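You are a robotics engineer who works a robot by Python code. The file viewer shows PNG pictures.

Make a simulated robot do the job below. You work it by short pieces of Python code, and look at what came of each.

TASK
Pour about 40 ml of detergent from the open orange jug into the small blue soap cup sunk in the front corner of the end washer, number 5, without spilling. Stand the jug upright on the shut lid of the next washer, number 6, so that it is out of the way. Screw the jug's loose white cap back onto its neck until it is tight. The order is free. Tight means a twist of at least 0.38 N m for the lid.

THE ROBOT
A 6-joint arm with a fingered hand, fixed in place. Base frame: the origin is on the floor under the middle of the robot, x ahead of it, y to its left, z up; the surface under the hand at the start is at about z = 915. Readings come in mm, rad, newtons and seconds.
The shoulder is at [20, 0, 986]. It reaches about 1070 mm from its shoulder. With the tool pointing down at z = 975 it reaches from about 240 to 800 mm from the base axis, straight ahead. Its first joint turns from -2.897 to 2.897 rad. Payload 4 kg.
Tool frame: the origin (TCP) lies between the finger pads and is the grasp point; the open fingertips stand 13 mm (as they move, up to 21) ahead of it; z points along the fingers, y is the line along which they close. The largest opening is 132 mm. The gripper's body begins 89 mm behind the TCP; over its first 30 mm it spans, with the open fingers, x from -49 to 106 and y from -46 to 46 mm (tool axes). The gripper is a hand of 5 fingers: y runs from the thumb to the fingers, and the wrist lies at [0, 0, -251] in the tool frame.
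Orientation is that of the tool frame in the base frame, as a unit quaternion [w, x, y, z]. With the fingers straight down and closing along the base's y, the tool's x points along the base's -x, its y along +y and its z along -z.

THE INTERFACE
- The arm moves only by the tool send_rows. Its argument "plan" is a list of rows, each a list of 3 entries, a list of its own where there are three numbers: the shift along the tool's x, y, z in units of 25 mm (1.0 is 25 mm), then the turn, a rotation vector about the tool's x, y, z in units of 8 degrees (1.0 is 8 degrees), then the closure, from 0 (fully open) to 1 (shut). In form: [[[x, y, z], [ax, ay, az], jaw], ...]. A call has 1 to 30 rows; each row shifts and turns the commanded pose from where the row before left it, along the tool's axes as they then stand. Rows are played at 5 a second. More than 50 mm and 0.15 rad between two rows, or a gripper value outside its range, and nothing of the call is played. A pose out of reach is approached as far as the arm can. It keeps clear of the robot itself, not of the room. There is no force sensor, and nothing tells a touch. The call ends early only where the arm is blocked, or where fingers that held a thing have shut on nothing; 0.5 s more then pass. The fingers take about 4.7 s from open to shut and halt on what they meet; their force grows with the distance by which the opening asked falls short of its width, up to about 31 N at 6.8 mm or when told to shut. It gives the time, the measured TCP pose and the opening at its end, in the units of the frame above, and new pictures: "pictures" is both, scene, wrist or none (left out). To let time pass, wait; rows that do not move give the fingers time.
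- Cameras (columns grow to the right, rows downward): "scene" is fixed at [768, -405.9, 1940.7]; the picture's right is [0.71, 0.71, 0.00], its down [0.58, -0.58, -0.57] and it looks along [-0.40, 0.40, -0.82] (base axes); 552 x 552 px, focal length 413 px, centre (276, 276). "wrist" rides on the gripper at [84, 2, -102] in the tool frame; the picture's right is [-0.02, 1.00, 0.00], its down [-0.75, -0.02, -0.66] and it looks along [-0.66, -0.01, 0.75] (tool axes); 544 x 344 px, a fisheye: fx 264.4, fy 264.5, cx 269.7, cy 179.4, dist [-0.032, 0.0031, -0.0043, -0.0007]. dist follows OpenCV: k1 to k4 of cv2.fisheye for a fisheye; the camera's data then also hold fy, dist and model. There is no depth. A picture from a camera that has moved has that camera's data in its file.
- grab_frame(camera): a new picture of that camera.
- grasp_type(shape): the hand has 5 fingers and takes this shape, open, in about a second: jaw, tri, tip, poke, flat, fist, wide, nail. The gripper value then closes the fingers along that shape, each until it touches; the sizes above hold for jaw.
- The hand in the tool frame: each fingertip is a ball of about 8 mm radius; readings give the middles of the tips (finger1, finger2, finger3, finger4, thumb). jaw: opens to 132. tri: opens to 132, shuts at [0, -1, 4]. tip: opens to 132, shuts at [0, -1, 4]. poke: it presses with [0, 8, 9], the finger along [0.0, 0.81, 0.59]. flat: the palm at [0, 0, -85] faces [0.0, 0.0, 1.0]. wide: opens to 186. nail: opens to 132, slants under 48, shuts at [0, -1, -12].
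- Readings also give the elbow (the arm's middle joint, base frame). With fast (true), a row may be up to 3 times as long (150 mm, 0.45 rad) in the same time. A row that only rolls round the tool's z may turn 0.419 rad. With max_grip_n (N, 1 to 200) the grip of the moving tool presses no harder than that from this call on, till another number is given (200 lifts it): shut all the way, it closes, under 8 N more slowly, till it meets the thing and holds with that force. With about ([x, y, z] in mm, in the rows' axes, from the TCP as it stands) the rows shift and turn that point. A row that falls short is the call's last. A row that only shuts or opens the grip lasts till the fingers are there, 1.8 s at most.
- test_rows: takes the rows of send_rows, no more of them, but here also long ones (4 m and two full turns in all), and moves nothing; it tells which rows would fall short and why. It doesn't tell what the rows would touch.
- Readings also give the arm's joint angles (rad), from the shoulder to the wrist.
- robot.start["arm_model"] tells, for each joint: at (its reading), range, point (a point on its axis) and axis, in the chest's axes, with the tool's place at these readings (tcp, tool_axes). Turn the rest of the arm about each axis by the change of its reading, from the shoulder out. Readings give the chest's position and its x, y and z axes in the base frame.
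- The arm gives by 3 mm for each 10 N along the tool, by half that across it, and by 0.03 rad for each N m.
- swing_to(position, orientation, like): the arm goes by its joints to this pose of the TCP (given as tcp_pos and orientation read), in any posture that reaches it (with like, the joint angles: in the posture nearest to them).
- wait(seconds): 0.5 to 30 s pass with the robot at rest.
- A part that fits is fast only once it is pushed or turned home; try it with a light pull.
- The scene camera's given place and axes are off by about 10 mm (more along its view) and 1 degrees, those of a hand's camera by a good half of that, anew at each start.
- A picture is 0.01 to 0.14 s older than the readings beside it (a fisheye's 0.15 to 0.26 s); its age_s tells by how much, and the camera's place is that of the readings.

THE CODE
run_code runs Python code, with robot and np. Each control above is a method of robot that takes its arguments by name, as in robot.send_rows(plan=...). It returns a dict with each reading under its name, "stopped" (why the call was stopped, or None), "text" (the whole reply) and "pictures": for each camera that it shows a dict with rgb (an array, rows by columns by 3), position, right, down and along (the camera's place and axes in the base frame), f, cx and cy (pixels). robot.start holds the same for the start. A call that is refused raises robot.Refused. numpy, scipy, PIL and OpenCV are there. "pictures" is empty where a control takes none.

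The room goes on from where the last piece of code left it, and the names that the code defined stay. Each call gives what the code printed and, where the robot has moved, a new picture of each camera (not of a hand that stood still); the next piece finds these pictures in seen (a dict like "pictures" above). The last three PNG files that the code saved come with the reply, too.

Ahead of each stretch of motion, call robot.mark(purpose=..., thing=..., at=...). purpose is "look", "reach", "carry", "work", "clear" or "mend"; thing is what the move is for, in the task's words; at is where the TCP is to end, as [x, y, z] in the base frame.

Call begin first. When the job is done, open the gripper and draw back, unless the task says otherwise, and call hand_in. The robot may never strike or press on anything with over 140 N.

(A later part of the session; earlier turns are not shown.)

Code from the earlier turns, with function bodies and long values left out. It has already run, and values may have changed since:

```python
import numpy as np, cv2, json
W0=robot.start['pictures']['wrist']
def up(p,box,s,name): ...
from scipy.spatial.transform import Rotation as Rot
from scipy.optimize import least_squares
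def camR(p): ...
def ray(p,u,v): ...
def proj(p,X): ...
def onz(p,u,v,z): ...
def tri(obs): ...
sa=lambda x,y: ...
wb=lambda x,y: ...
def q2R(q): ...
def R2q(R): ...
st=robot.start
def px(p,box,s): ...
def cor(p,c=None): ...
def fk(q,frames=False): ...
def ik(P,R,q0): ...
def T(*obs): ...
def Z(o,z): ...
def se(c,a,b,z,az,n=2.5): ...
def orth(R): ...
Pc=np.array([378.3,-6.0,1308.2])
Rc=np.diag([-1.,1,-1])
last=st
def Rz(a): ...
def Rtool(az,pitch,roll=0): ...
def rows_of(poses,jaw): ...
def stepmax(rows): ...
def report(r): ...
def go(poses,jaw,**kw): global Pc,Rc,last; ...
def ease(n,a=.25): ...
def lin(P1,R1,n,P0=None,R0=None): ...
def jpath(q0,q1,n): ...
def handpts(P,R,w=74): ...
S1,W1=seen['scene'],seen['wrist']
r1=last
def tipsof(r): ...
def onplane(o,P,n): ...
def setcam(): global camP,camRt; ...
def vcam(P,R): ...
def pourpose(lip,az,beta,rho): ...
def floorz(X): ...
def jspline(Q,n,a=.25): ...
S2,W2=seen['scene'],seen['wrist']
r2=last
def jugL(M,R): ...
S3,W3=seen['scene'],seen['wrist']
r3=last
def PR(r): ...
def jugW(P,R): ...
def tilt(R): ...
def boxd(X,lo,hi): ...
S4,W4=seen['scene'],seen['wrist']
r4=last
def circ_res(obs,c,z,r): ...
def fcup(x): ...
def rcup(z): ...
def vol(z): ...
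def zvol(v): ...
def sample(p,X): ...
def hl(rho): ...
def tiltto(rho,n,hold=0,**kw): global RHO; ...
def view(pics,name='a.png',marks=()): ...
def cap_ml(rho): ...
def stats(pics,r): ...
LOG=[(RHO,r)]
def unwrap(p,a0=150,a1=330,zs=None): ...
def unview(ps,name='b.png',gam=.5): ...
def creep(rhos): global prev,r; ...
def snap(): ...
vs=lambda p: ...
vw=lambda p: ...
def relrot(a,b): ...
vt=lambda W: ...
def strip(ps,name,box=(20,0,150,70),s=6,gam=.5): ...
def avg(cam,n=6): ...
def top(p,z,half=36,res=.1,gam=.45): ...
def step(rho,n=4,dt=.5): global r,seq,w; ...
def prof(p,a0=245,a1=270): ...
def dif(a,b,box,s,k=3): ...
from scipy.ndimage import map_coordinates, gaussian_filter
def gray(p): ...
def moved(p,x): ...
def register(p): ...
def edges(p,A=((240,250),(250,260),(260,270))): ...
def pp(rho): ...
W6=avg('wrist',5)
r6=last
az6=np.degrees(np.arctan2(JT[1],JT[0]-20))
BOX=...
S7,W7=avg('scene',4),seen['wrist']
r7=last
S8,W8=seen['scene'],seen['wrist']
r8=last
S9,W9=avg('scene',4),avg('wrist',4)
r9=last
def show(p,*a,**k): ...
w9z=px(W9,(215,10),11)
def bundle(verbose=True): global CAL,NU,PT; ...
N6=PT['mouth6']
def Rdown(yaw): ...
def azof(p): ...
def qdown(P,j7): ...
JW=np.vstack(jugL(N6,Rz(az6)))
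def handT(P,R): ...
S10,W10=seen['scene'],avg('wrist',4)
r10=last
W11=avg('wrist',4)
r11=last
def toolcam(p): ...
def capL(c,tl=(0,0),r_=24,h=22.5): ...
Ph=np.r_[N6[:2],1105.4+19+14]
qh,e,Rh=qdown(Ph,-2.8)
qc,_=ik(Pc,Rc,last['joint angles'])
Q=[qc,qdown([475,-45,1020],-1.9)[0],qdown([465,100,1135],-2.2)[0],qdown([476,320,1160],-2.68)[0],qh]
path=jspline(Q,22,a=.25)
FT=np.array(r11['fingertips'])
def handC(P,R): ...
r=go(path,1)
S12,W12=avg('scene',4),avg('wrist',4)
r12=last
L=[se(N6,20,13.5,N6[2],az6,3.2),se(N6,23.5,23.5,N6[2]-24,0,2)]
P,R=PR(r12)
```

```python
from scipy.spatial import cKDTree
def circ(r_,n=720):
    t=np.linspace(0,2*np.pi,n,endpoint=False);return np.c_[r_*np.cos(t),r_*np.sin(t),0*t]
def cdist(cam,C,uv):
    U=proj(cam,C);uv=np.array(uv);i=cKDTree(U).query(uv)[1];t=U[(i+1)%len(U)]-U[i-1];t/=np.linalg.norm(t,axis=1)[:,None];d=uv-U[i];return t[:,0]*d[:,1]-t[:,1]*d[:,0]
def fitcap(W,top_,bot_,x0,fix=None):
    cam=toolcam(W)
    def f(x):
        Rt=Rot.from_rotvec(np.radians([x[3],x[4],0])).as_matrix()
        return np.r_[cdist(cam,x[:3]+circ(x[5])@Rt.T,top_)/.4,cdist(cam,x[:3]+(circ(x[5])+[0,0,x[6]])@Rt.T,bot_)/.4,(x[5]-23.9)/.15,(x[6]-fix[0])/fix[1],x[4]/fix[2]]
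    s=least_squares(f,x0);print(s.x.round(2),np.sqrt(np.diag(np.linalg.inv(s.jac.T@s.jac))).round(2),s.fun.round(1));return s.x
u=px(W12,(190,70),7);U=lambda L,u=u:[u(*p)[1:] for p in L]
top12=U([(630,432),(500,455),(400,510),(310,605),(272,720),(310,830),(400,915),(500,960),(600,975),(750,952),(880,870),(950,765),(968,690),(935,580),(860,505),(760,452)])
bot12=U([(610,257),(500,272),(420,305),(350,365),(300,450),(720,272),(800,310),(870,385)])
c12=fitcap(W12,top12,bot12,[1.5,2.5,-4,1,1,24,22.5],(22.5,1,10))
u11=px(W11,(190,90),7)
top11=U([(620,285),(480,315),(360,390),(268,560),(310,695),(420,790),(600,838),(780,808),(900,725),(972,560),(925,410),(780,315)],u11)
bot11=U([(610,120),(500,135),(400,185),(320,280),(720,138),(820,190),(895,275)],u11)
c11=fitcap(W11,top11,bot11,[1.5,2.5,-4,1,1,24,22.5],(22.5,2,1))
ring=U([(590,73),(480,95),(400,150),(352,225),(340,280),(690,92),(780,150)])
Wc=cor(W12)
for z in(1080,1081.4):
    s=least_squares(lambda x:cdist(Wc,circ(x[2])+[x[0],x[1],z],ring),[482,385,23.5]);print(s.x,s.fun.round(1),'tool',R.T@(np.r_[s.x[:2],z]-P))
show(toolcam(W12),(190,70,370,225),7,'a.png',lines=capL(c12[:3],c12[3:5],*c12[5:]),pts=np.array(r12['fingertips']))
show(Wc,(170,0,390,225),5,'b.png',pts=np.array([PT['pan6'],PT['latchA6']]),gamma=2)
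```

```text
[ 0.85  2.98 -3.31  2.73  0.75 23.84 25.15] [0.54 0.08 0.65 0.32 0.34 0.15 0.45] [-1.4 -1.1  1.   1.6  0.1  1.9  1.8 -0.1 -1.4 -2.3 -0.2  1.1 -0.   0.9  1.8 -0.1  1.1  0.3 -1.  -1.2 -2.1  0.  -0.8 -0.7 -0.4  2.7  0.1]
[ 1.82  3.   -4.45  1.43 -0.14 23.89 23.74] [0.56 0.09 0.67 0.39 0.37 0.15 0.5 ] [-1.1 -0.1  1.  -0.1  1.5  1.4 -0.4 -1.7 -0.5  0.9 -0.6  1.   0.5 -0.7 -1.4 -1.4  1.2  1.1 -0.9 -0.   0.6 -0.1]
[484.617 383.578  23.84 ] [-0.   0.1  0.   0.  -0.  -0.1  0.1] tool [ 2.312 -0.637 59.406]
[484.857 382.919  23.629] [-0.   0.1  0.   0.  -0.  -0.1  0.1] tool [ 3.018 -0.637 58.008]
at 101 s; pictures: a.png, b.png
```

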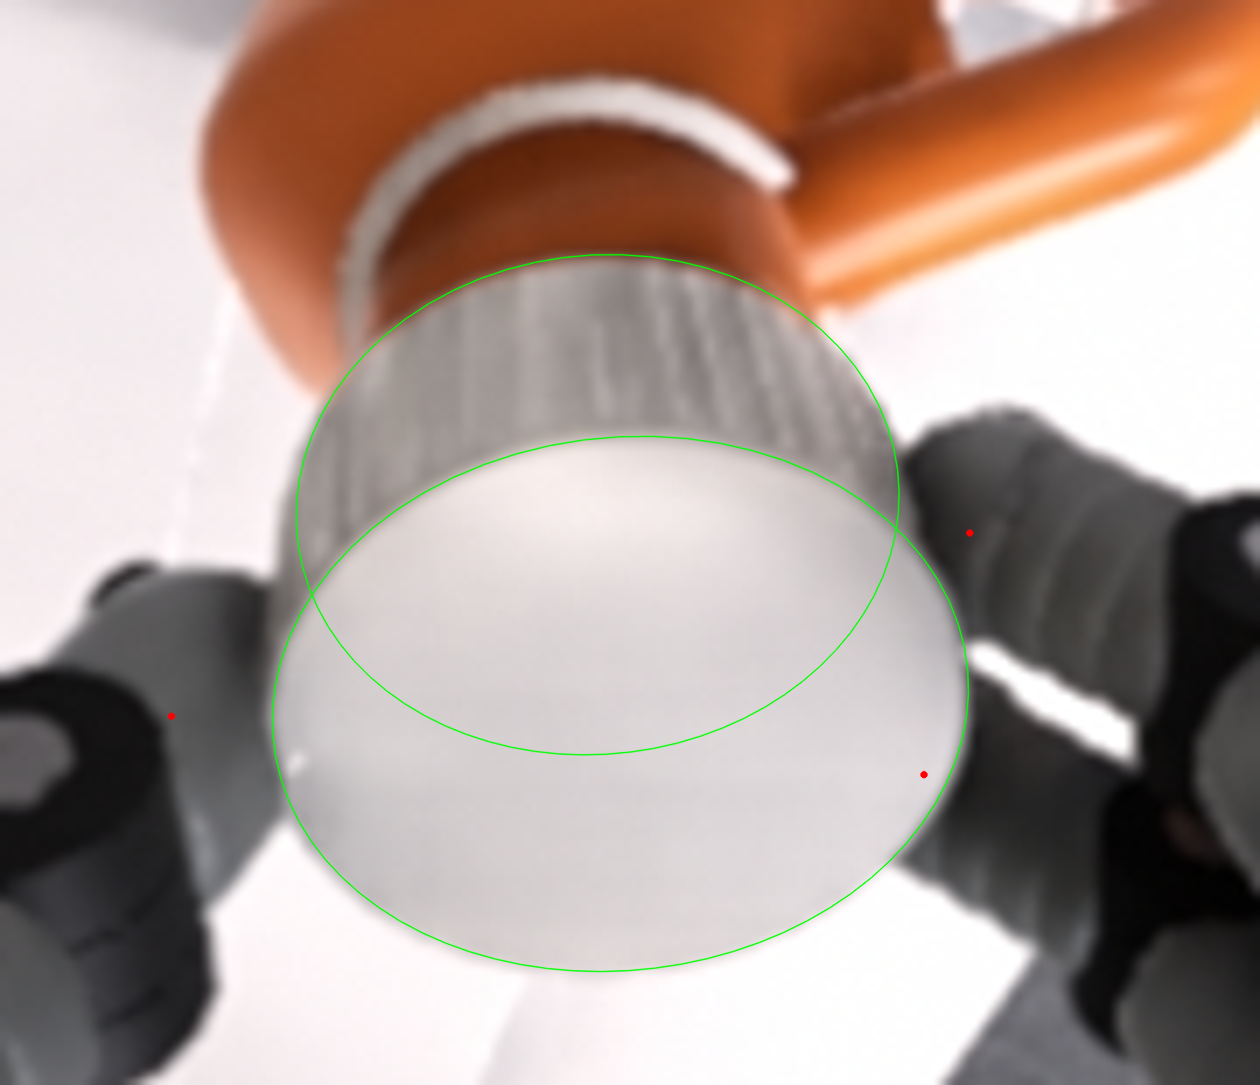

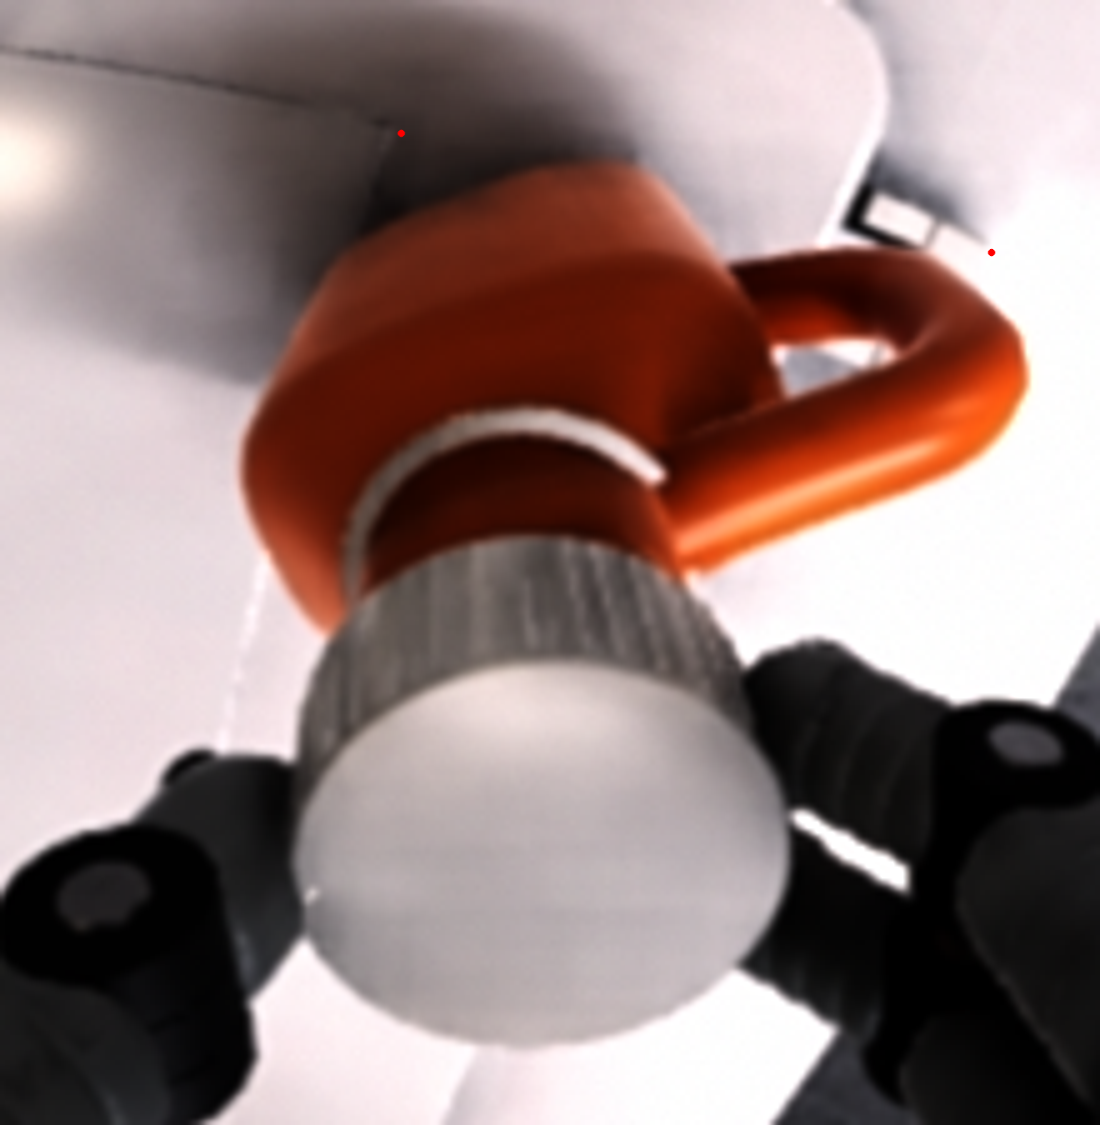

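```python
AX=np.array([485.2,386.0]);P0_=Pc.copy()
path=[(np.r_[P0_[:2]+(AX-P0_[:2])*k,z],Rc) for k,z in zip([.5,1,1,1,1,1,1],[1136,1132,1128,1124,1120,1116.5,1114])]
robot.mark(purpose='carry',thing='white cap onto the neck of the jug',at=[485,386,1107])
r=go(path,1);print(r['fingertips'])
def look():
    global Sx,Wx
    Sx,Wx=avg('scene',2),avg('wrist',2)
    show(toolcam(Wx),(150,20,420,240),5,'a.png',lines=capL(c12[:3],c12[3:5],*c12[5:]))
    show(cor(Sx),(355,165,460,280),8,'b.png',lines=[se(N6,23.5,23.5,N6[2]-24,0,2),jugL(N6,Rz(az6))[-1]])
look()
```

```text
t 102.9 stop None P [ 484.8  386.5 1122. ] dP [-0.4  0.5  8. ] dR(base) [-0.002  0.004  0.004] w 40.0 q [-0.693, 0.482, 0.0, 1.192, 0.007, 1.473, -2.812]
[[35.0, 77.9, 4.1], [12.1, 26.4, 3.5], [-12.0, 24.6, 3.8], [-35.2, 78.0, 3.3], [0.3, -29.8, 1.4]]
at 103 s; pictures: scene, wrist, a.png, b.png
```

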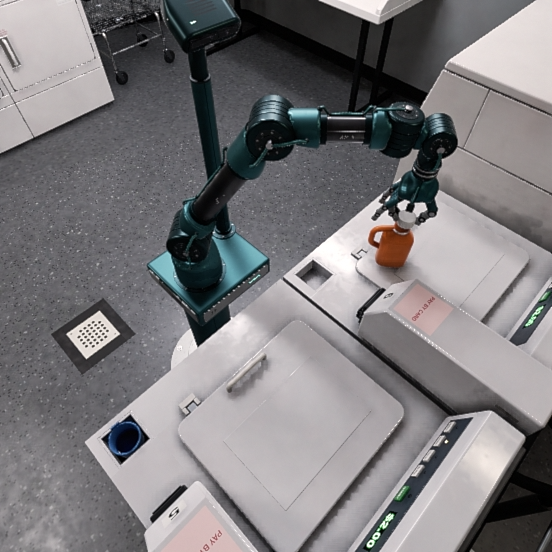

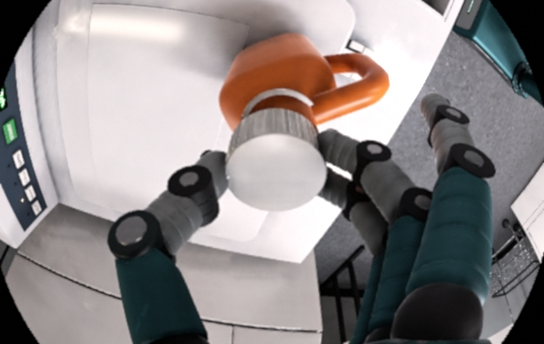

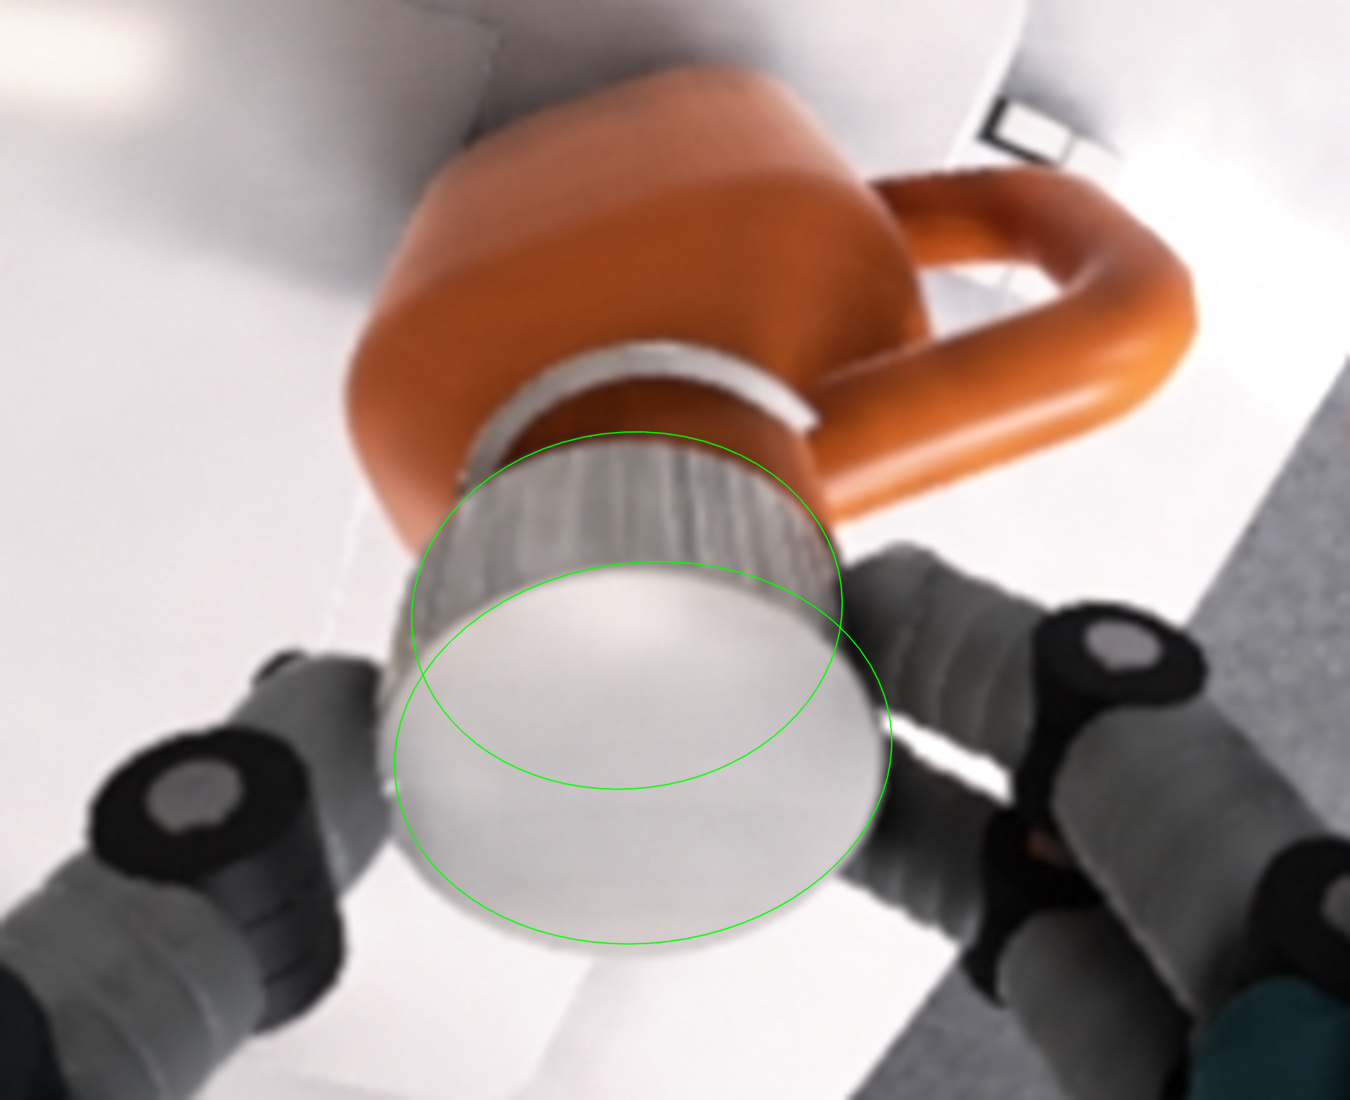

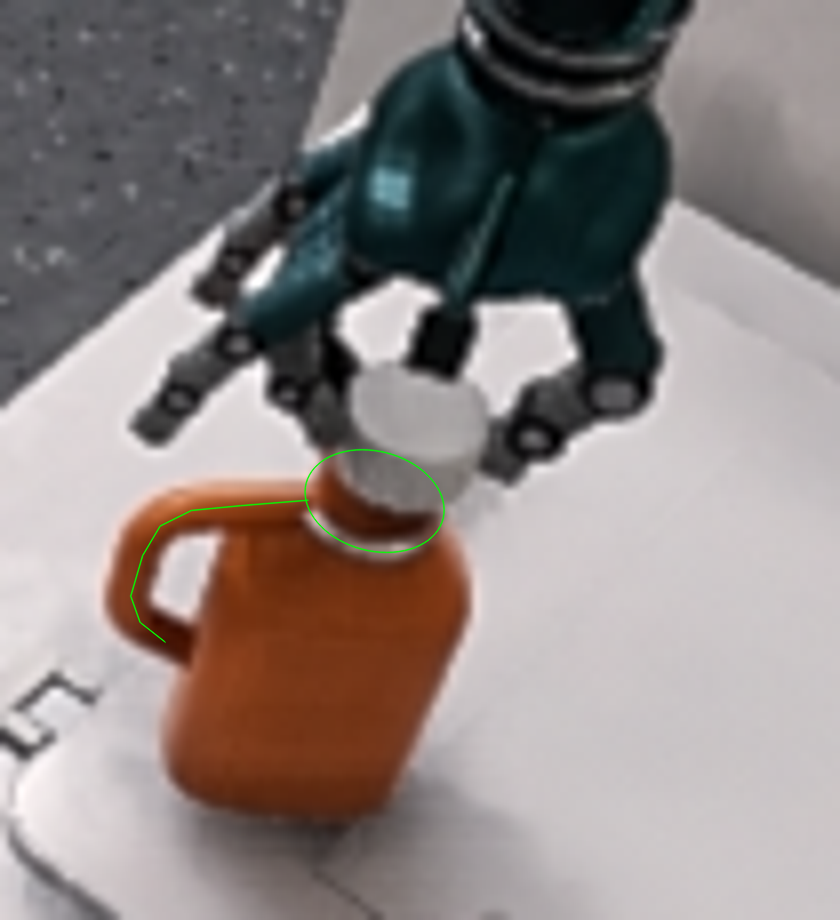

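```python
W13,S13,r13=Wx,Sx,last
show(W13,(190,70,370,225),7,'a.png',gamma=1.3)
show(S13,(380,195,435,250),16,'b.png',gamma=1.3)
```

```text
at 103 s; pictures: a.png, b.png
```

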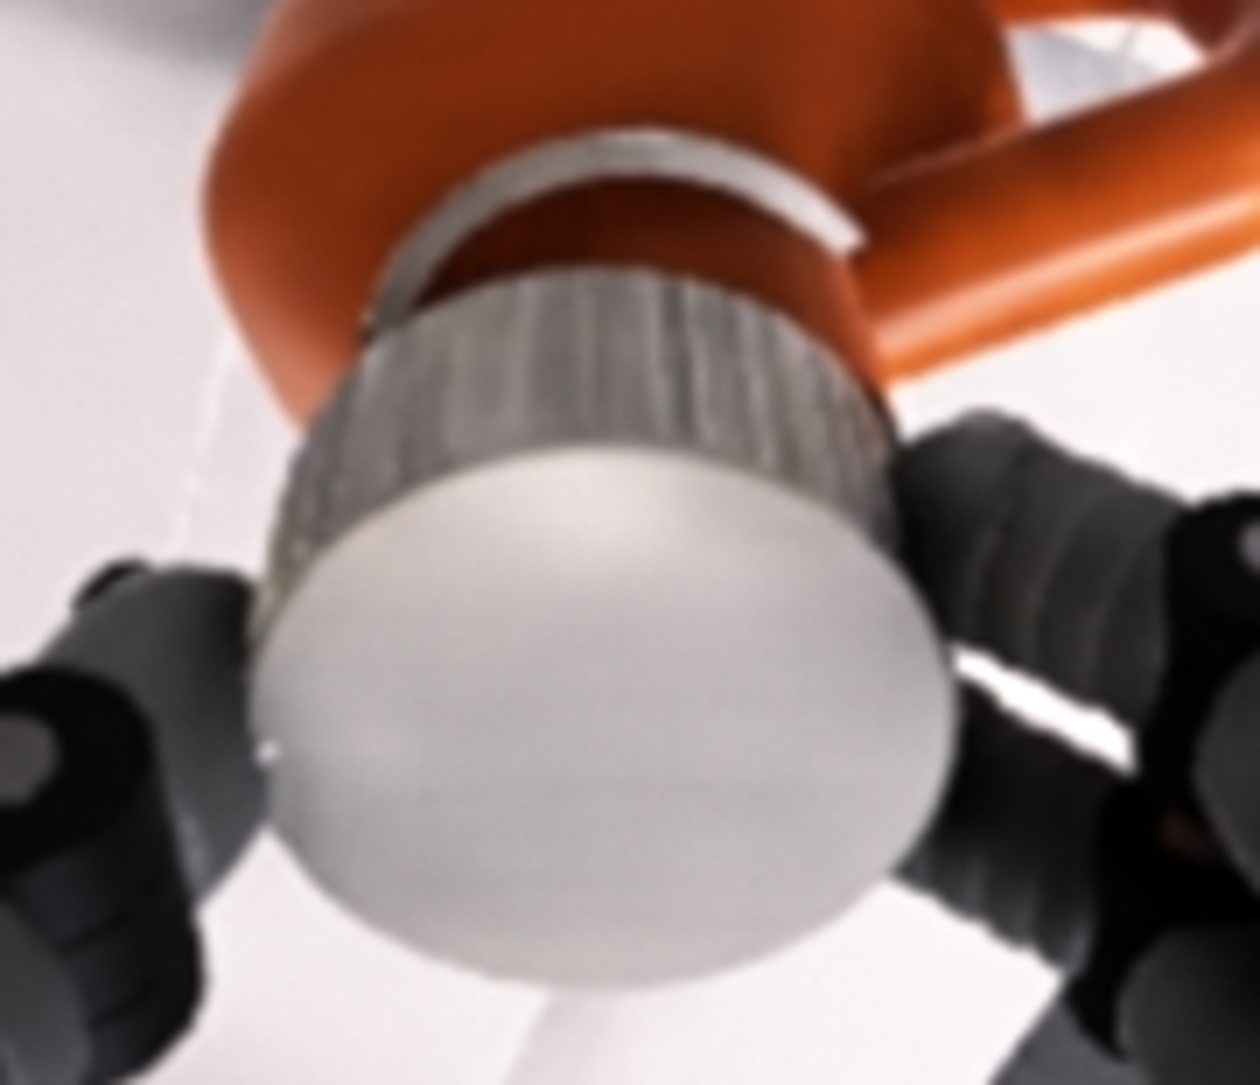

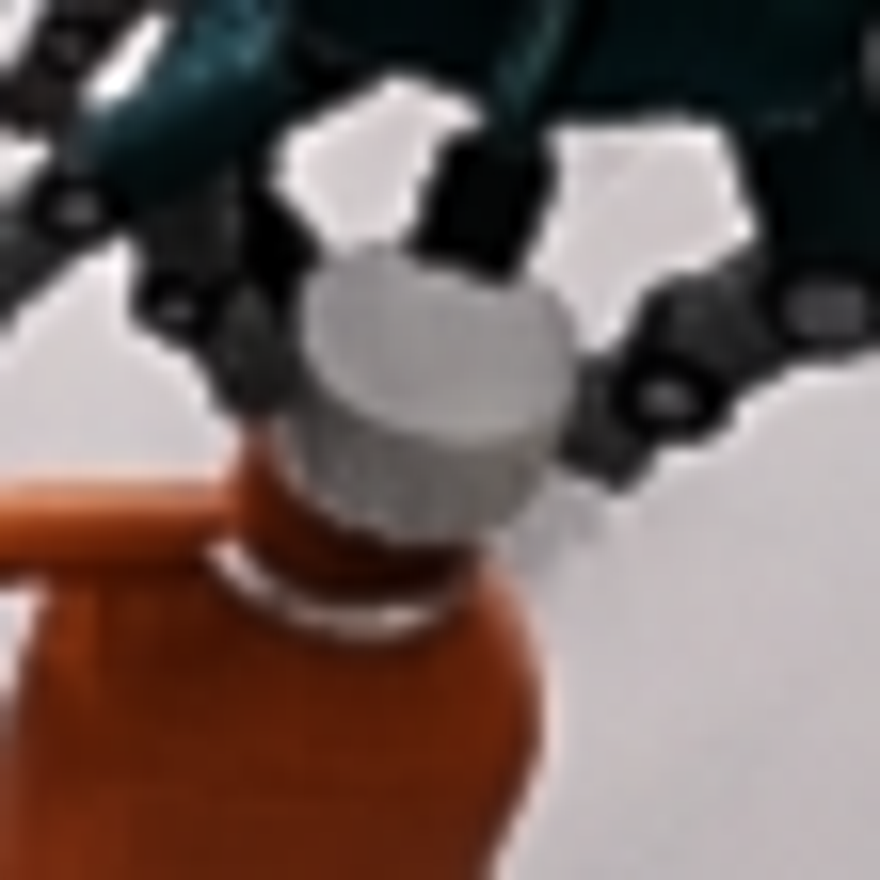

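```python
top13=U([(605,443),(480,465),(380,515),(290,605),(252,720),(285,840),(390,935),(500,980),(605,993),(750,968),(880,885),(945,785),(958,710),(920,595),(850,525),(740,465)])
bot13=U([(600,263),(500,277),(420,308),(360,355),(295,460),(700,277),(790,322),(860,395)])
c13=fitcap(W13,top13,bot13,c12,(25,.3,10))
ring13=U([(640,125),(530,147),(440,205),(385,280),(740,143),(820,185),(860,222)])
P,R=PR(r13)
for z in(1078.5,1080):
    s=least_squares(lambda x:cdist(cor(W13),circ(x[2])+[x[0],x[1],z],ring13),[482,385,23.5]);print(s.x,s.fun.round(1),'tool',R.T@(np.r_[s.x[:2],z]-P))
Lc=capL(c13[:3],c13[3:5],*c13[5:]);print('cap bottom',Lc[1][:-1].mean(0),P+R@Lc[1][:-1].mean(0))
show(cor(S13),(380,195,435,250),16,'b.png',lines=[P+l@R.T for l in Lc]+[se(s.x,20.5,13.5,1105.4,az6,3.2),se(s.x,23.8,23.8,1080,0,2)])
show(cor(W13),(190,70,370,225),6,'a.png',lines=[P+l@R.T for l in Lc[1:]]+[se(s.x,20.5,13.5,1105.4,az6,3.2),se(s.x,23.8,23.8,1080,0,2)])
```

```text
[ 1.22  1.7  -5.41  0.81  0.01 23.82 25.3 ] [0.48 0.08 0.57 0.32 0.28 0.14 0.26] [-1.4 -0.6  0.6  1.   0.7  0.7  1.5  0.3 -0.8 -1.5 -0.5 -0.2 -0.3  0.8  1.8 -0.1 -0.2 -0.1 -1.  -0.7 -0.9 -0.4  0.4  0.9 -0.5  1.   0. ]
[484.012 383.03   23.89 ] [ 0.2  0.  -0.1  0.  -0.1 -0.1  0.1] tool [ 2.948  1.758 43.51 ]
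[484.35  382.268  23.638] [ 0.2  0.  -0.1  0.  -0.1 -0.1  0.1] tool [ 3.782  1.714 42.01 ]
cap bottom [ 1.222  1.345 19.888] [ 483.889  384.842 1102.119]
at 103 s; pictures: b.png, a.png
```

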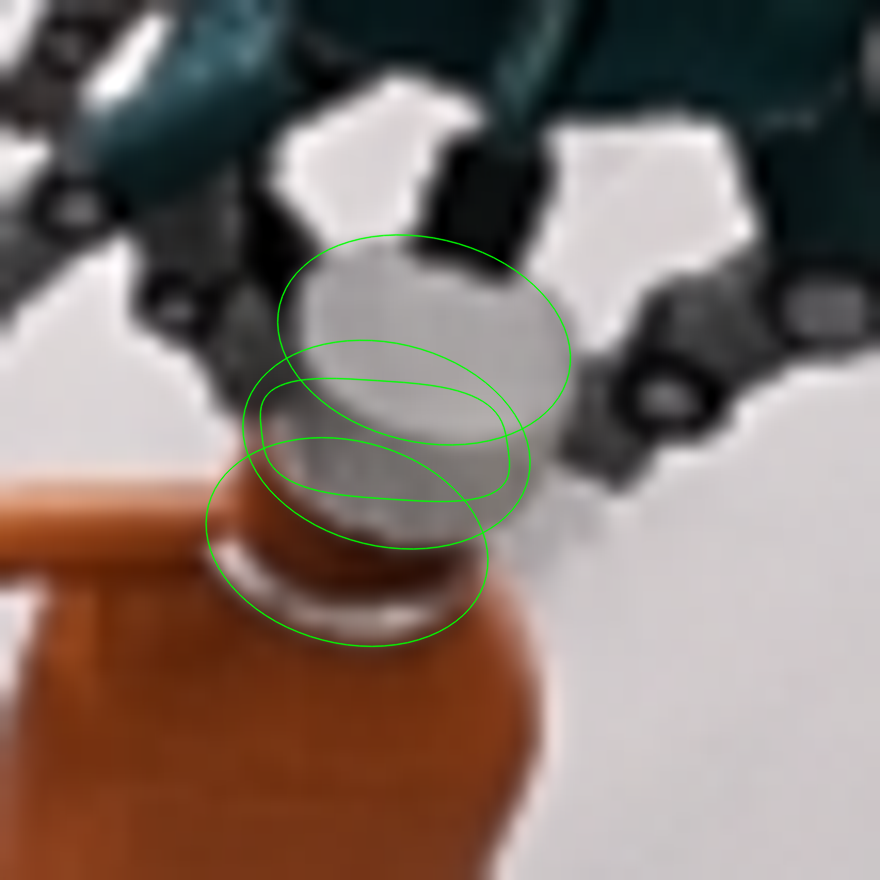

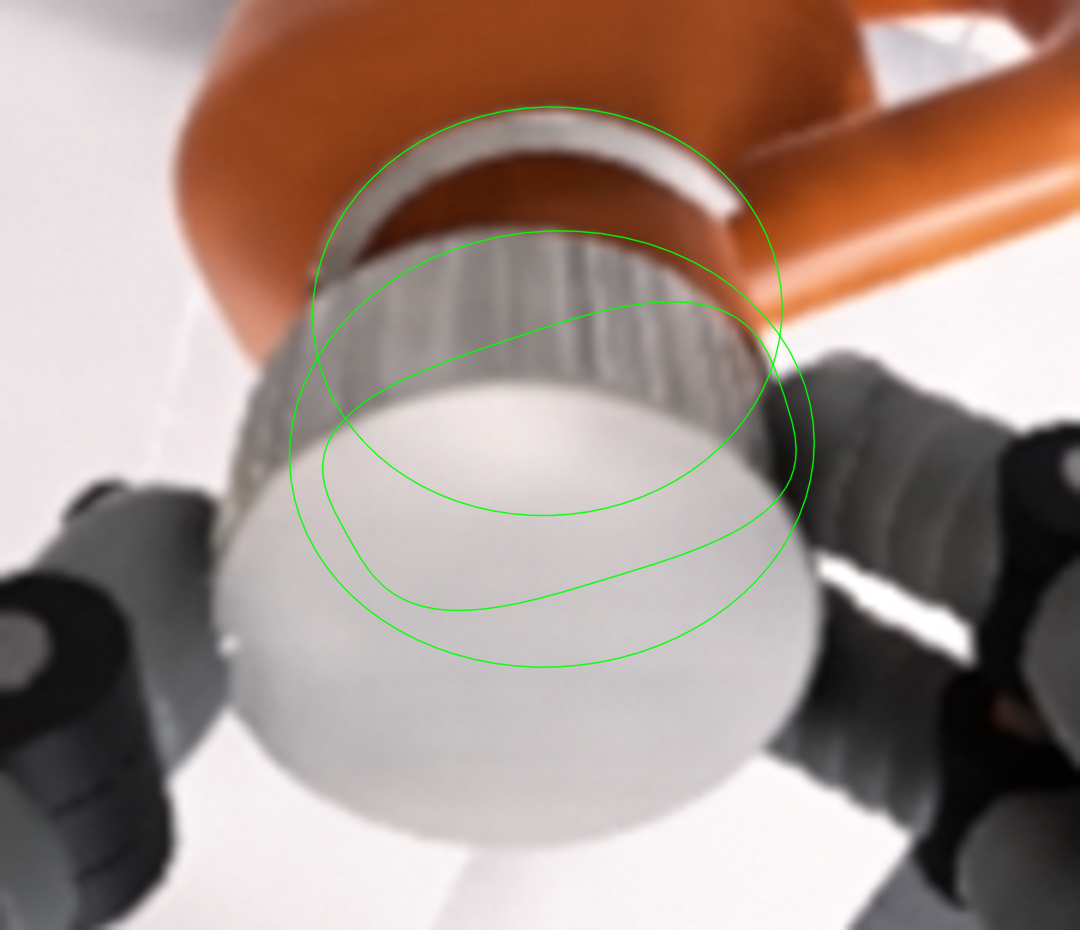

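```python
prs=[(st,W0),(r1,W1),(r2,W2),(r3,W3),(r4,W4),(r6,W6),(r7,W7),(r8,W8),(r9,W9),(r10,W10),(r11,W11),(r12,W12),(r13,W13)]+[(l[1],l[1]['pictures']['wrist']) for l in LOG]
cp=np.array([PR(a)[1].T@(cor(b)['position']-PR(a)[0]) for a,b in prs]);cr=Rot.from_matrix([PR(a)[1].T@camR(cor(b)) for a,b in prs])
print(cp[:13].round(1).tolist(),cp.mean(0),cp.std(0),np.degrees((cr*cr.mean().inv()).as_rotvec()).std(0))
print('old',camP,np.degrees((Rot.from_matrix(camRt)*cr.mean().inv()).as_rotvec()))
camP=cp.mean(0);camRt=cr.mean().as_matrix()
def ringfit(W,pts_,z):
    s=least_squares(lambda x:cdist(toolcam(W),circ(x[2])+[x[0],x[1],z],pts_),[0,0,23.5]);return s.x
c12=fitcap(W12,top12,bot12,c12,(25,.3,10));print('ring12',ringfit(W12,ring,59.5))
c13=fitcap(W13,top13,bot13,c12,(25,.3,10));print('ring13',ringfit(W13,ring13,42.5),ringfit(W13,ring13,45))
def poseW(W):
    c=cor(W);R=camR(c)@camRt.T;return c['position']-R@camP,R
for a,b in((r12,W12),(r13,W13)): print(PR(a)[0],poseW(b)[0],fk(a['joint angles'])[0])
```

```text
[[80.6, 0.6, -99.6], [82.1, 1.6, -99.3], [82.1, -1.5, -97.4], [81.8, -2.6, -99.1], [82.9, -0.7, -98.8], [83.4, 1.3, -99.2], [83.1, -0.8, -97.8], [82.5, -0.3, -98.6], [83.4, -1.2, -97.4], [81.1, 0.7, -98.3], [79.2, -0.5, -99.6], [82.3, -0.7, -98.8], [81.9, -2.4, -98.5]] [ 82.309  -0.713 -98.762] [0.968 1.18  0.767] [0.078 0.097 0.086]
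old [ 82.081   1.581 -99.266] [-0.01  -0.049 -0.02 ]
[ 1.11  0.64 -2.69  2.74  0.77 23.84 25.21] [0.48 0.08 0.59 0.32 0.29 0.14 0.26] [-1.4 -1.1  0.9  1.6  0.   1.9  1.8 -0.1 -1.4 -2.2 -0.2  1.1 -0.   0.8  1.8 -0.1  1.1  0.4 -1.  -1.2 -2.1  0.1 -0.8 -0.8 -0.4  0.7  0.1]
ring12 [ 2.219 -0.877 23.847]
[ 1.52 -0.63 -4.83  0.82  0.06 23.82 25.3 ] [0.48 0.08 0.57 0.32 0.28 0.14 0.26] [-1.4 -0.6  0.6  1.   0.7  0.7  1.5  0.3 -0.8 -1.5 -0.5 -0.2 -0.3  0.8  1.8 -0.1 -0.2 -0.1 -1.  -0.7 -0.9 -0.4  0.4  0.9 -0.5  1.   0. ]
ring13 [ 3.524  3.323 23.777] [ 2.129  3.395 24.197]
[ 483.2  385.7 1139.4] [ 483.015  385.6   1139.405] [ 483.339  385.047 1138.946]
[ 484.8  386.5 1122. ] [ 486.228  387.304 1121.624] [ 485.702  385.783 1122.129]
at 103 s; pictures: none, as the robot has not moved
```

```python
AX0=AX.copy();AX=np.array([482.7,384.7])
path=[(np.r_[AX0+(AX-AX0)*k,z],Rc) for k,z in zip([0,.1,.6,1,1,1,1],[1120,1125,1126.5,1126,1123.5,1121,1118.5])]
robot.mark(purpose='mend',thing='white cap, centred on the neck',at=[483,385,1118])
r=go(path,1);print(r['fingertips']);look()
```

```text
t 104.6 stop None P [ 482.6  385.9 1122.3] dP [-0.1  1.2  3.8] dR(base) [-0.001  0.003  0.003] w 39.9 q [-0.693, 0.473, 0.0, 1.203, -0.01, 1.466, -2.793]
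[[35.0, 77.9, 4.1], [12.1, 26.4, 3.5], [-12.0, 24.6, 3.8], [-35.2, 78.0, 3.3], [0.3, -29.8, 1.4]]
at 105 s; pictures: scene, wrist, a.png, b.png
```

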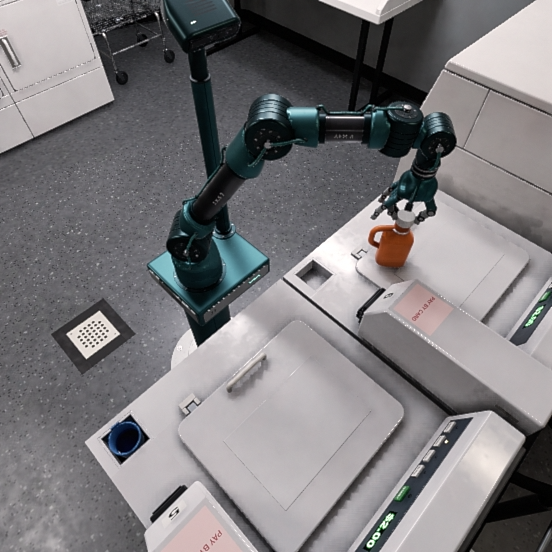

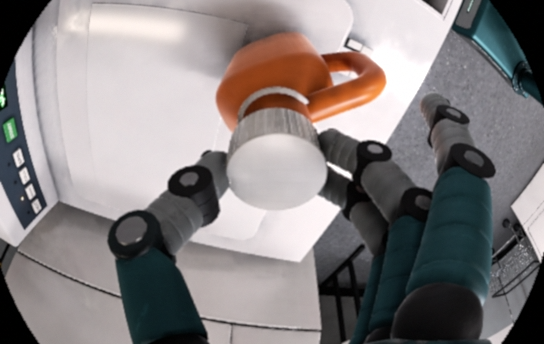

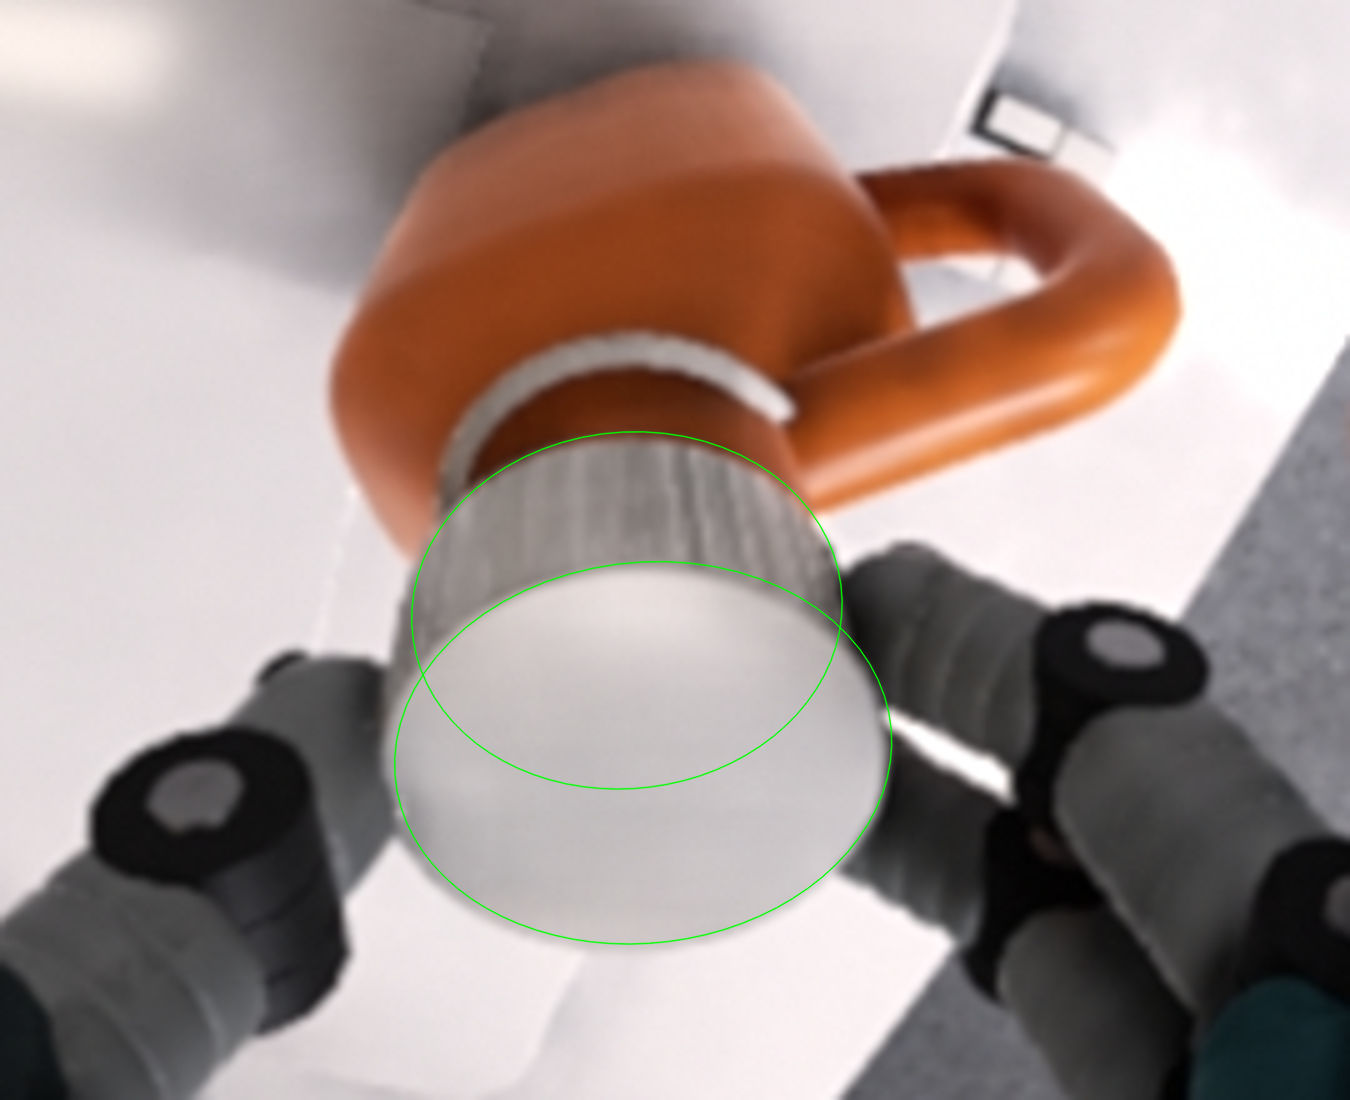

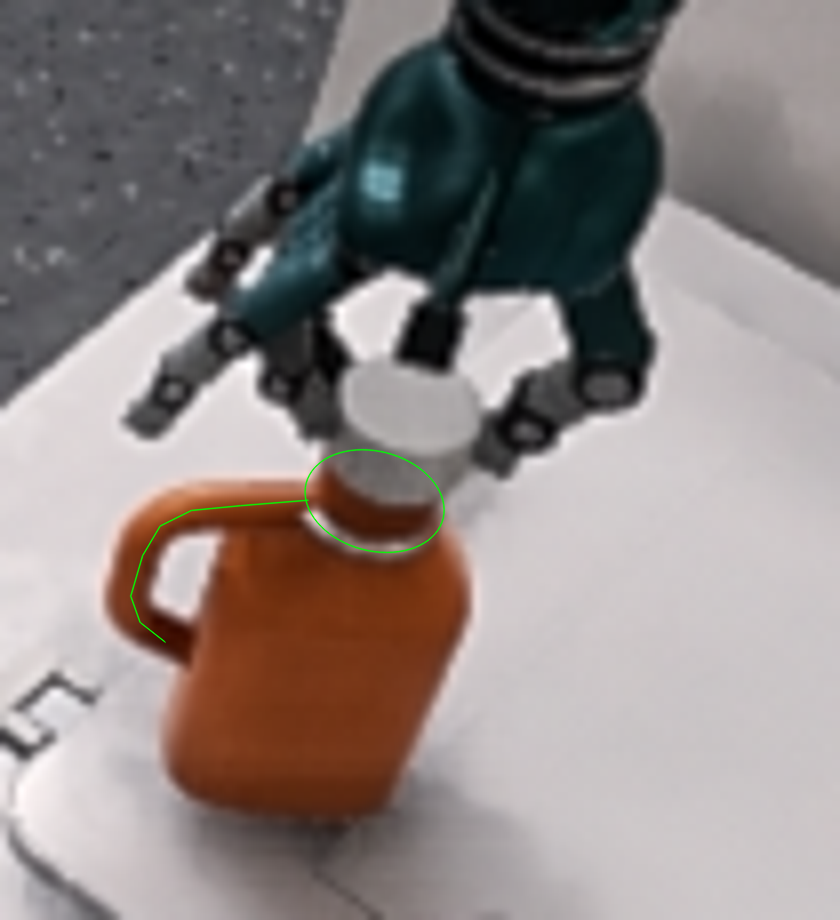

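```python
W14,S14,r14=Wx,Sx,last
TURN=0
def screw(deg,z1,ax1=None,n=None,jaw=1,**kw):
    global AX,TURN
    ax1=AX if ax1 is None else np.array(ax1,float);n=n or max(3,int(np.ceil(abs(deg)/6.2)))
    z0=Pc[2];path=[(np.r_[AX+(ax1-AX)*s,z0+(z1-z0)*min(1,3*s+.3)],Rc@Rz(deg*s)) for s in ease(n)]
    r=go(path,jaw,**kw);AX=ax1;TURN+=deg;print('turn',TURN,r['fingertips']);return r
robot.mark(purpose='work',thing='screw the white cap onto the jug',at=[483,384,1110])
r=screw(75,1120,AX+1.4*Rc[:2,0]);look()
```

```text
t 107.7 stop None P [ 482.   383.1 1122.3] dP [-1.2 -0.3  2.3] dR(base) [0.002 0.001 0.003] w 39.9 q [-0.691, 0.466, 0.0, 1.215, -0.009, 1.459, -1.491]
turn 75 [[35.0, 77.9, 4.1], [12.1, 26.4, 3.5], [-11.4, 25.1, 5.5], [-35.2, 78.0, 3.3], [0.3, -29.8, 1.4]]
at 108 s; pictures: scene, wrist, a.png, b.png
```

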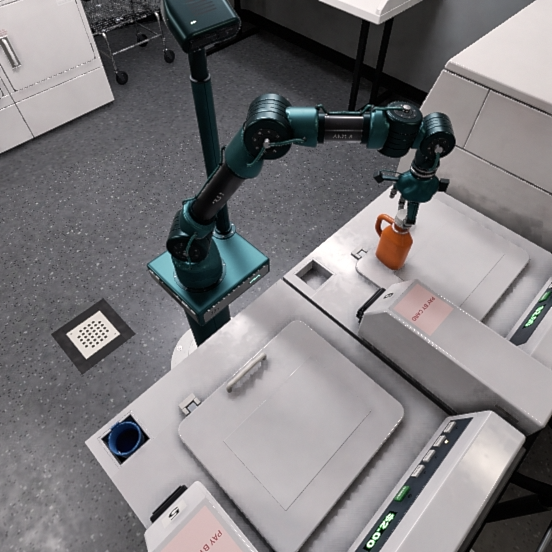

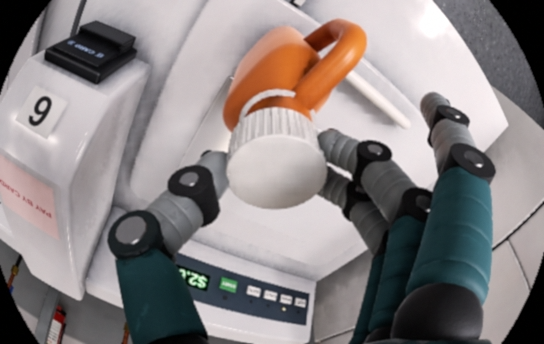

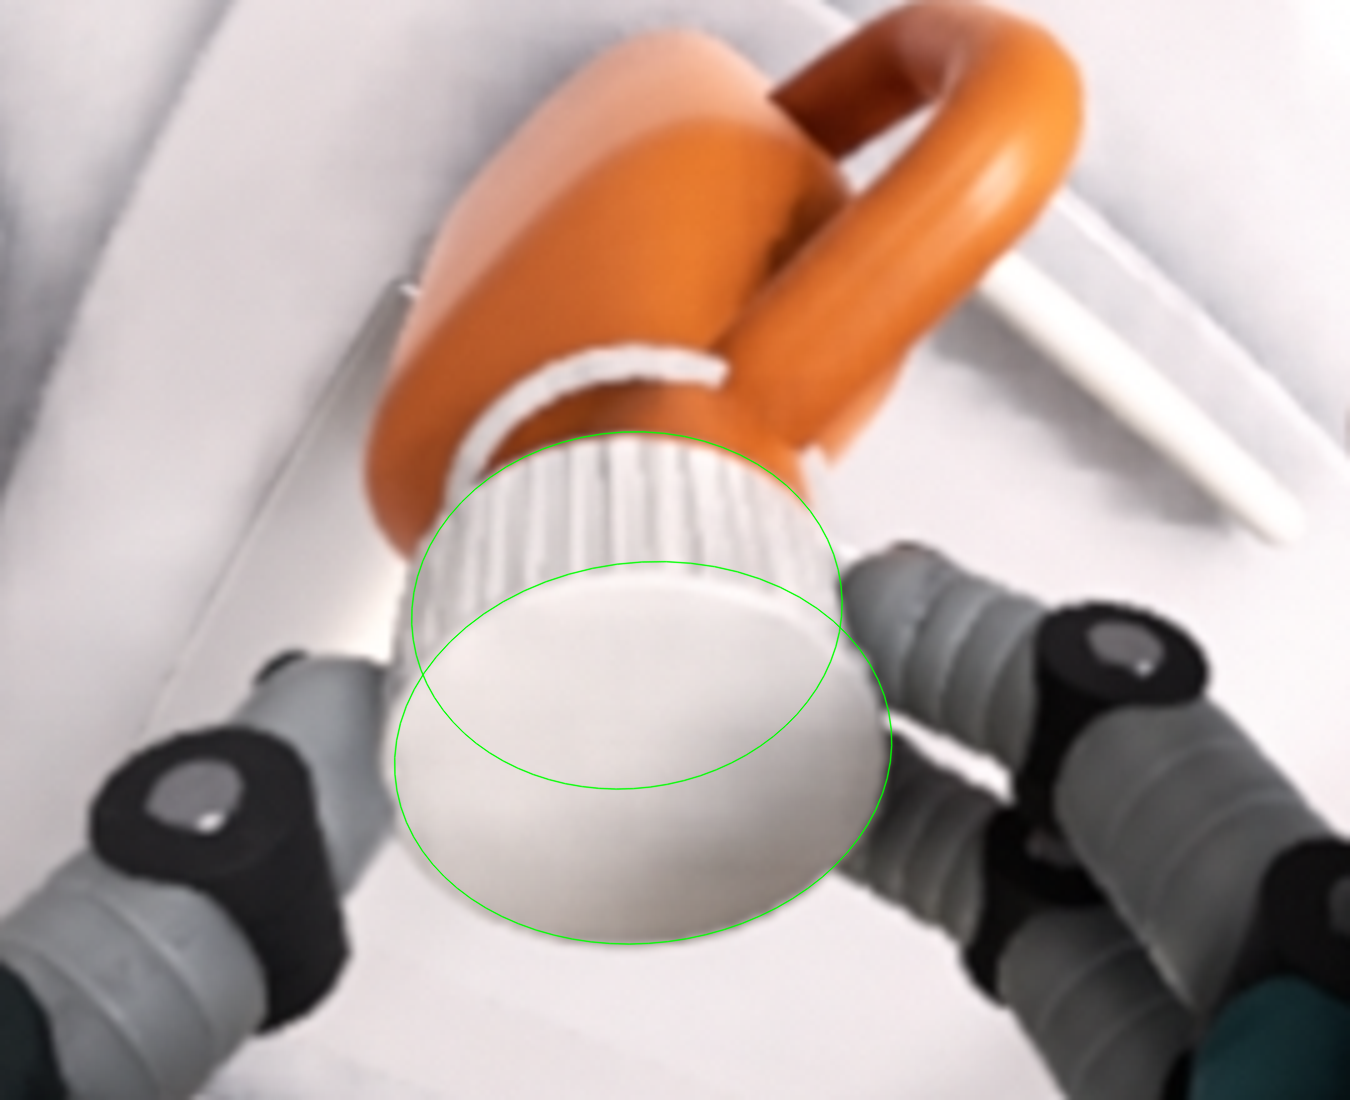

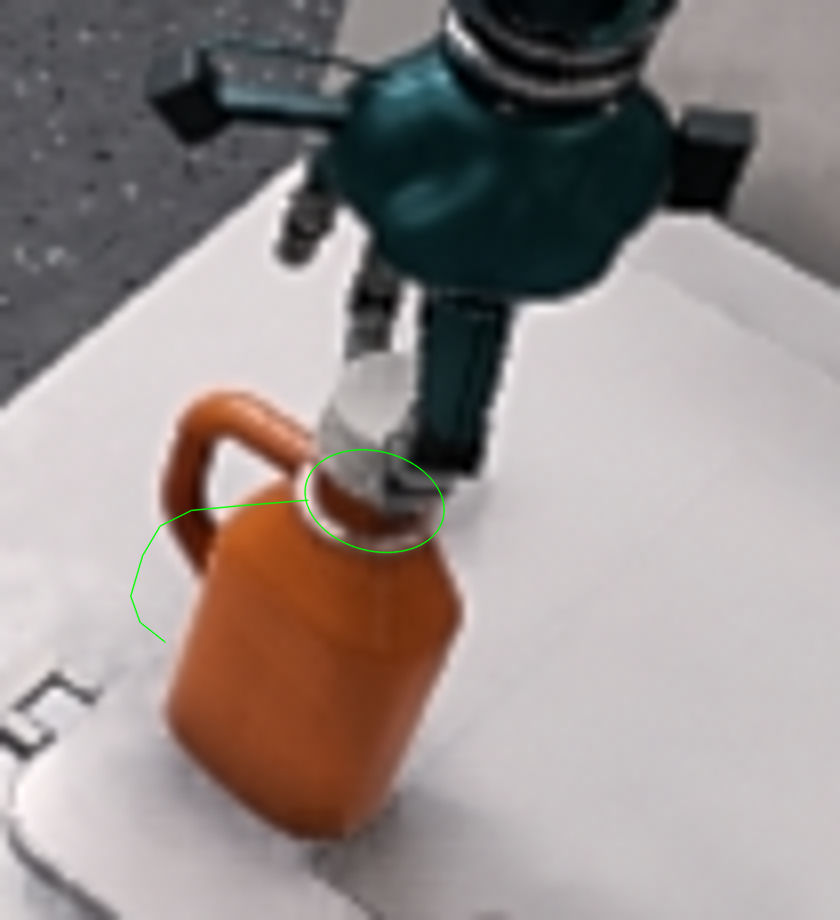

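```python
W15,S15,r15=avg('wrist',4),avg('scene',4),last
show(W15,(190,70,370,225),7,'a.png',gamma=2.2)
show(W14,(190,70,370,225),7,'b.png',gamma=1.3)
# neck outline in the retreat picture: subpixel outer edge by redness
def snap_edge(p,cam,C,chan,sgn,rng=2.5):
    Uv=proj(cam,C);t=np.gradient(Uv,axis=0);t/=np.linalg.norm(t,axis=1)[:,None];n=np.c_[t[:,1],-t[:,0]]
    n*=np.sign(((Uv-Uv.mean(0))*n).sum(1))[:,None];d=np.arange(-rng,rng+.01,.1);out=[]
    for u_,n_ in zip(Uv,n):
        q=u_+d[:,None]*n_;v=map_coordinates(chan,q.T[::-1],order=3);out.append(q[(sgn*np.gradient(v)).argmax()])
    return np.array(out)
cam9=moved(W9,NU[id(W9)]);ch=W9['rgb'][...,2].astype(float)
def sep(x,n=360):
    t=np.linspace(0,2*np.pi,n,endpoint=False);rr=((abs(np.cos(t))/x[2])**x[4]+(abs(np.sin(t))/x[3])**x[4])**(-1/x[4]);t=t+np.radians(x[5])
    return np.c_[x[0]+rr*np.cos(t),x[1]+rr*np.sin(t),np.full(n,N6[2])]
ptsN=[w9z(*p)[1:] for p in[(560,110),(470,117),(390,140),(325,195),(297,280),(284,400),(290,480),(330,550),(400,585),(500,592),(600,588),(700,568),(775,520),(812,420),(808,300),(792,205),(745,140),(660,113)]]
s=least_squares(lambda x:cdist(cam9,sep(x),ptsN),[*N6[:2],20.5,13.8,3.2,az6]);print(s.x,s.fun.round(1));NK=s.x
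rr=np.linalg.norm(sep(s.x)[:,:2]-s.x[:2],axis=1);print('max radius',rr.max(),rr[:90].argmax())
```

```text
[482.945 385.449  21.812  13.942   3.104  38.418] [-0.  -0.1 -0.1  0.2  0.1 -0.1 -0.1 -0.   0.2  0.1  0.  -0.2 -0.1 -0.  -0.1  0.1  0.3 -0.1]
max radius 22.114838606900378 16
at 108 s; pictures: a.png, b.png
```

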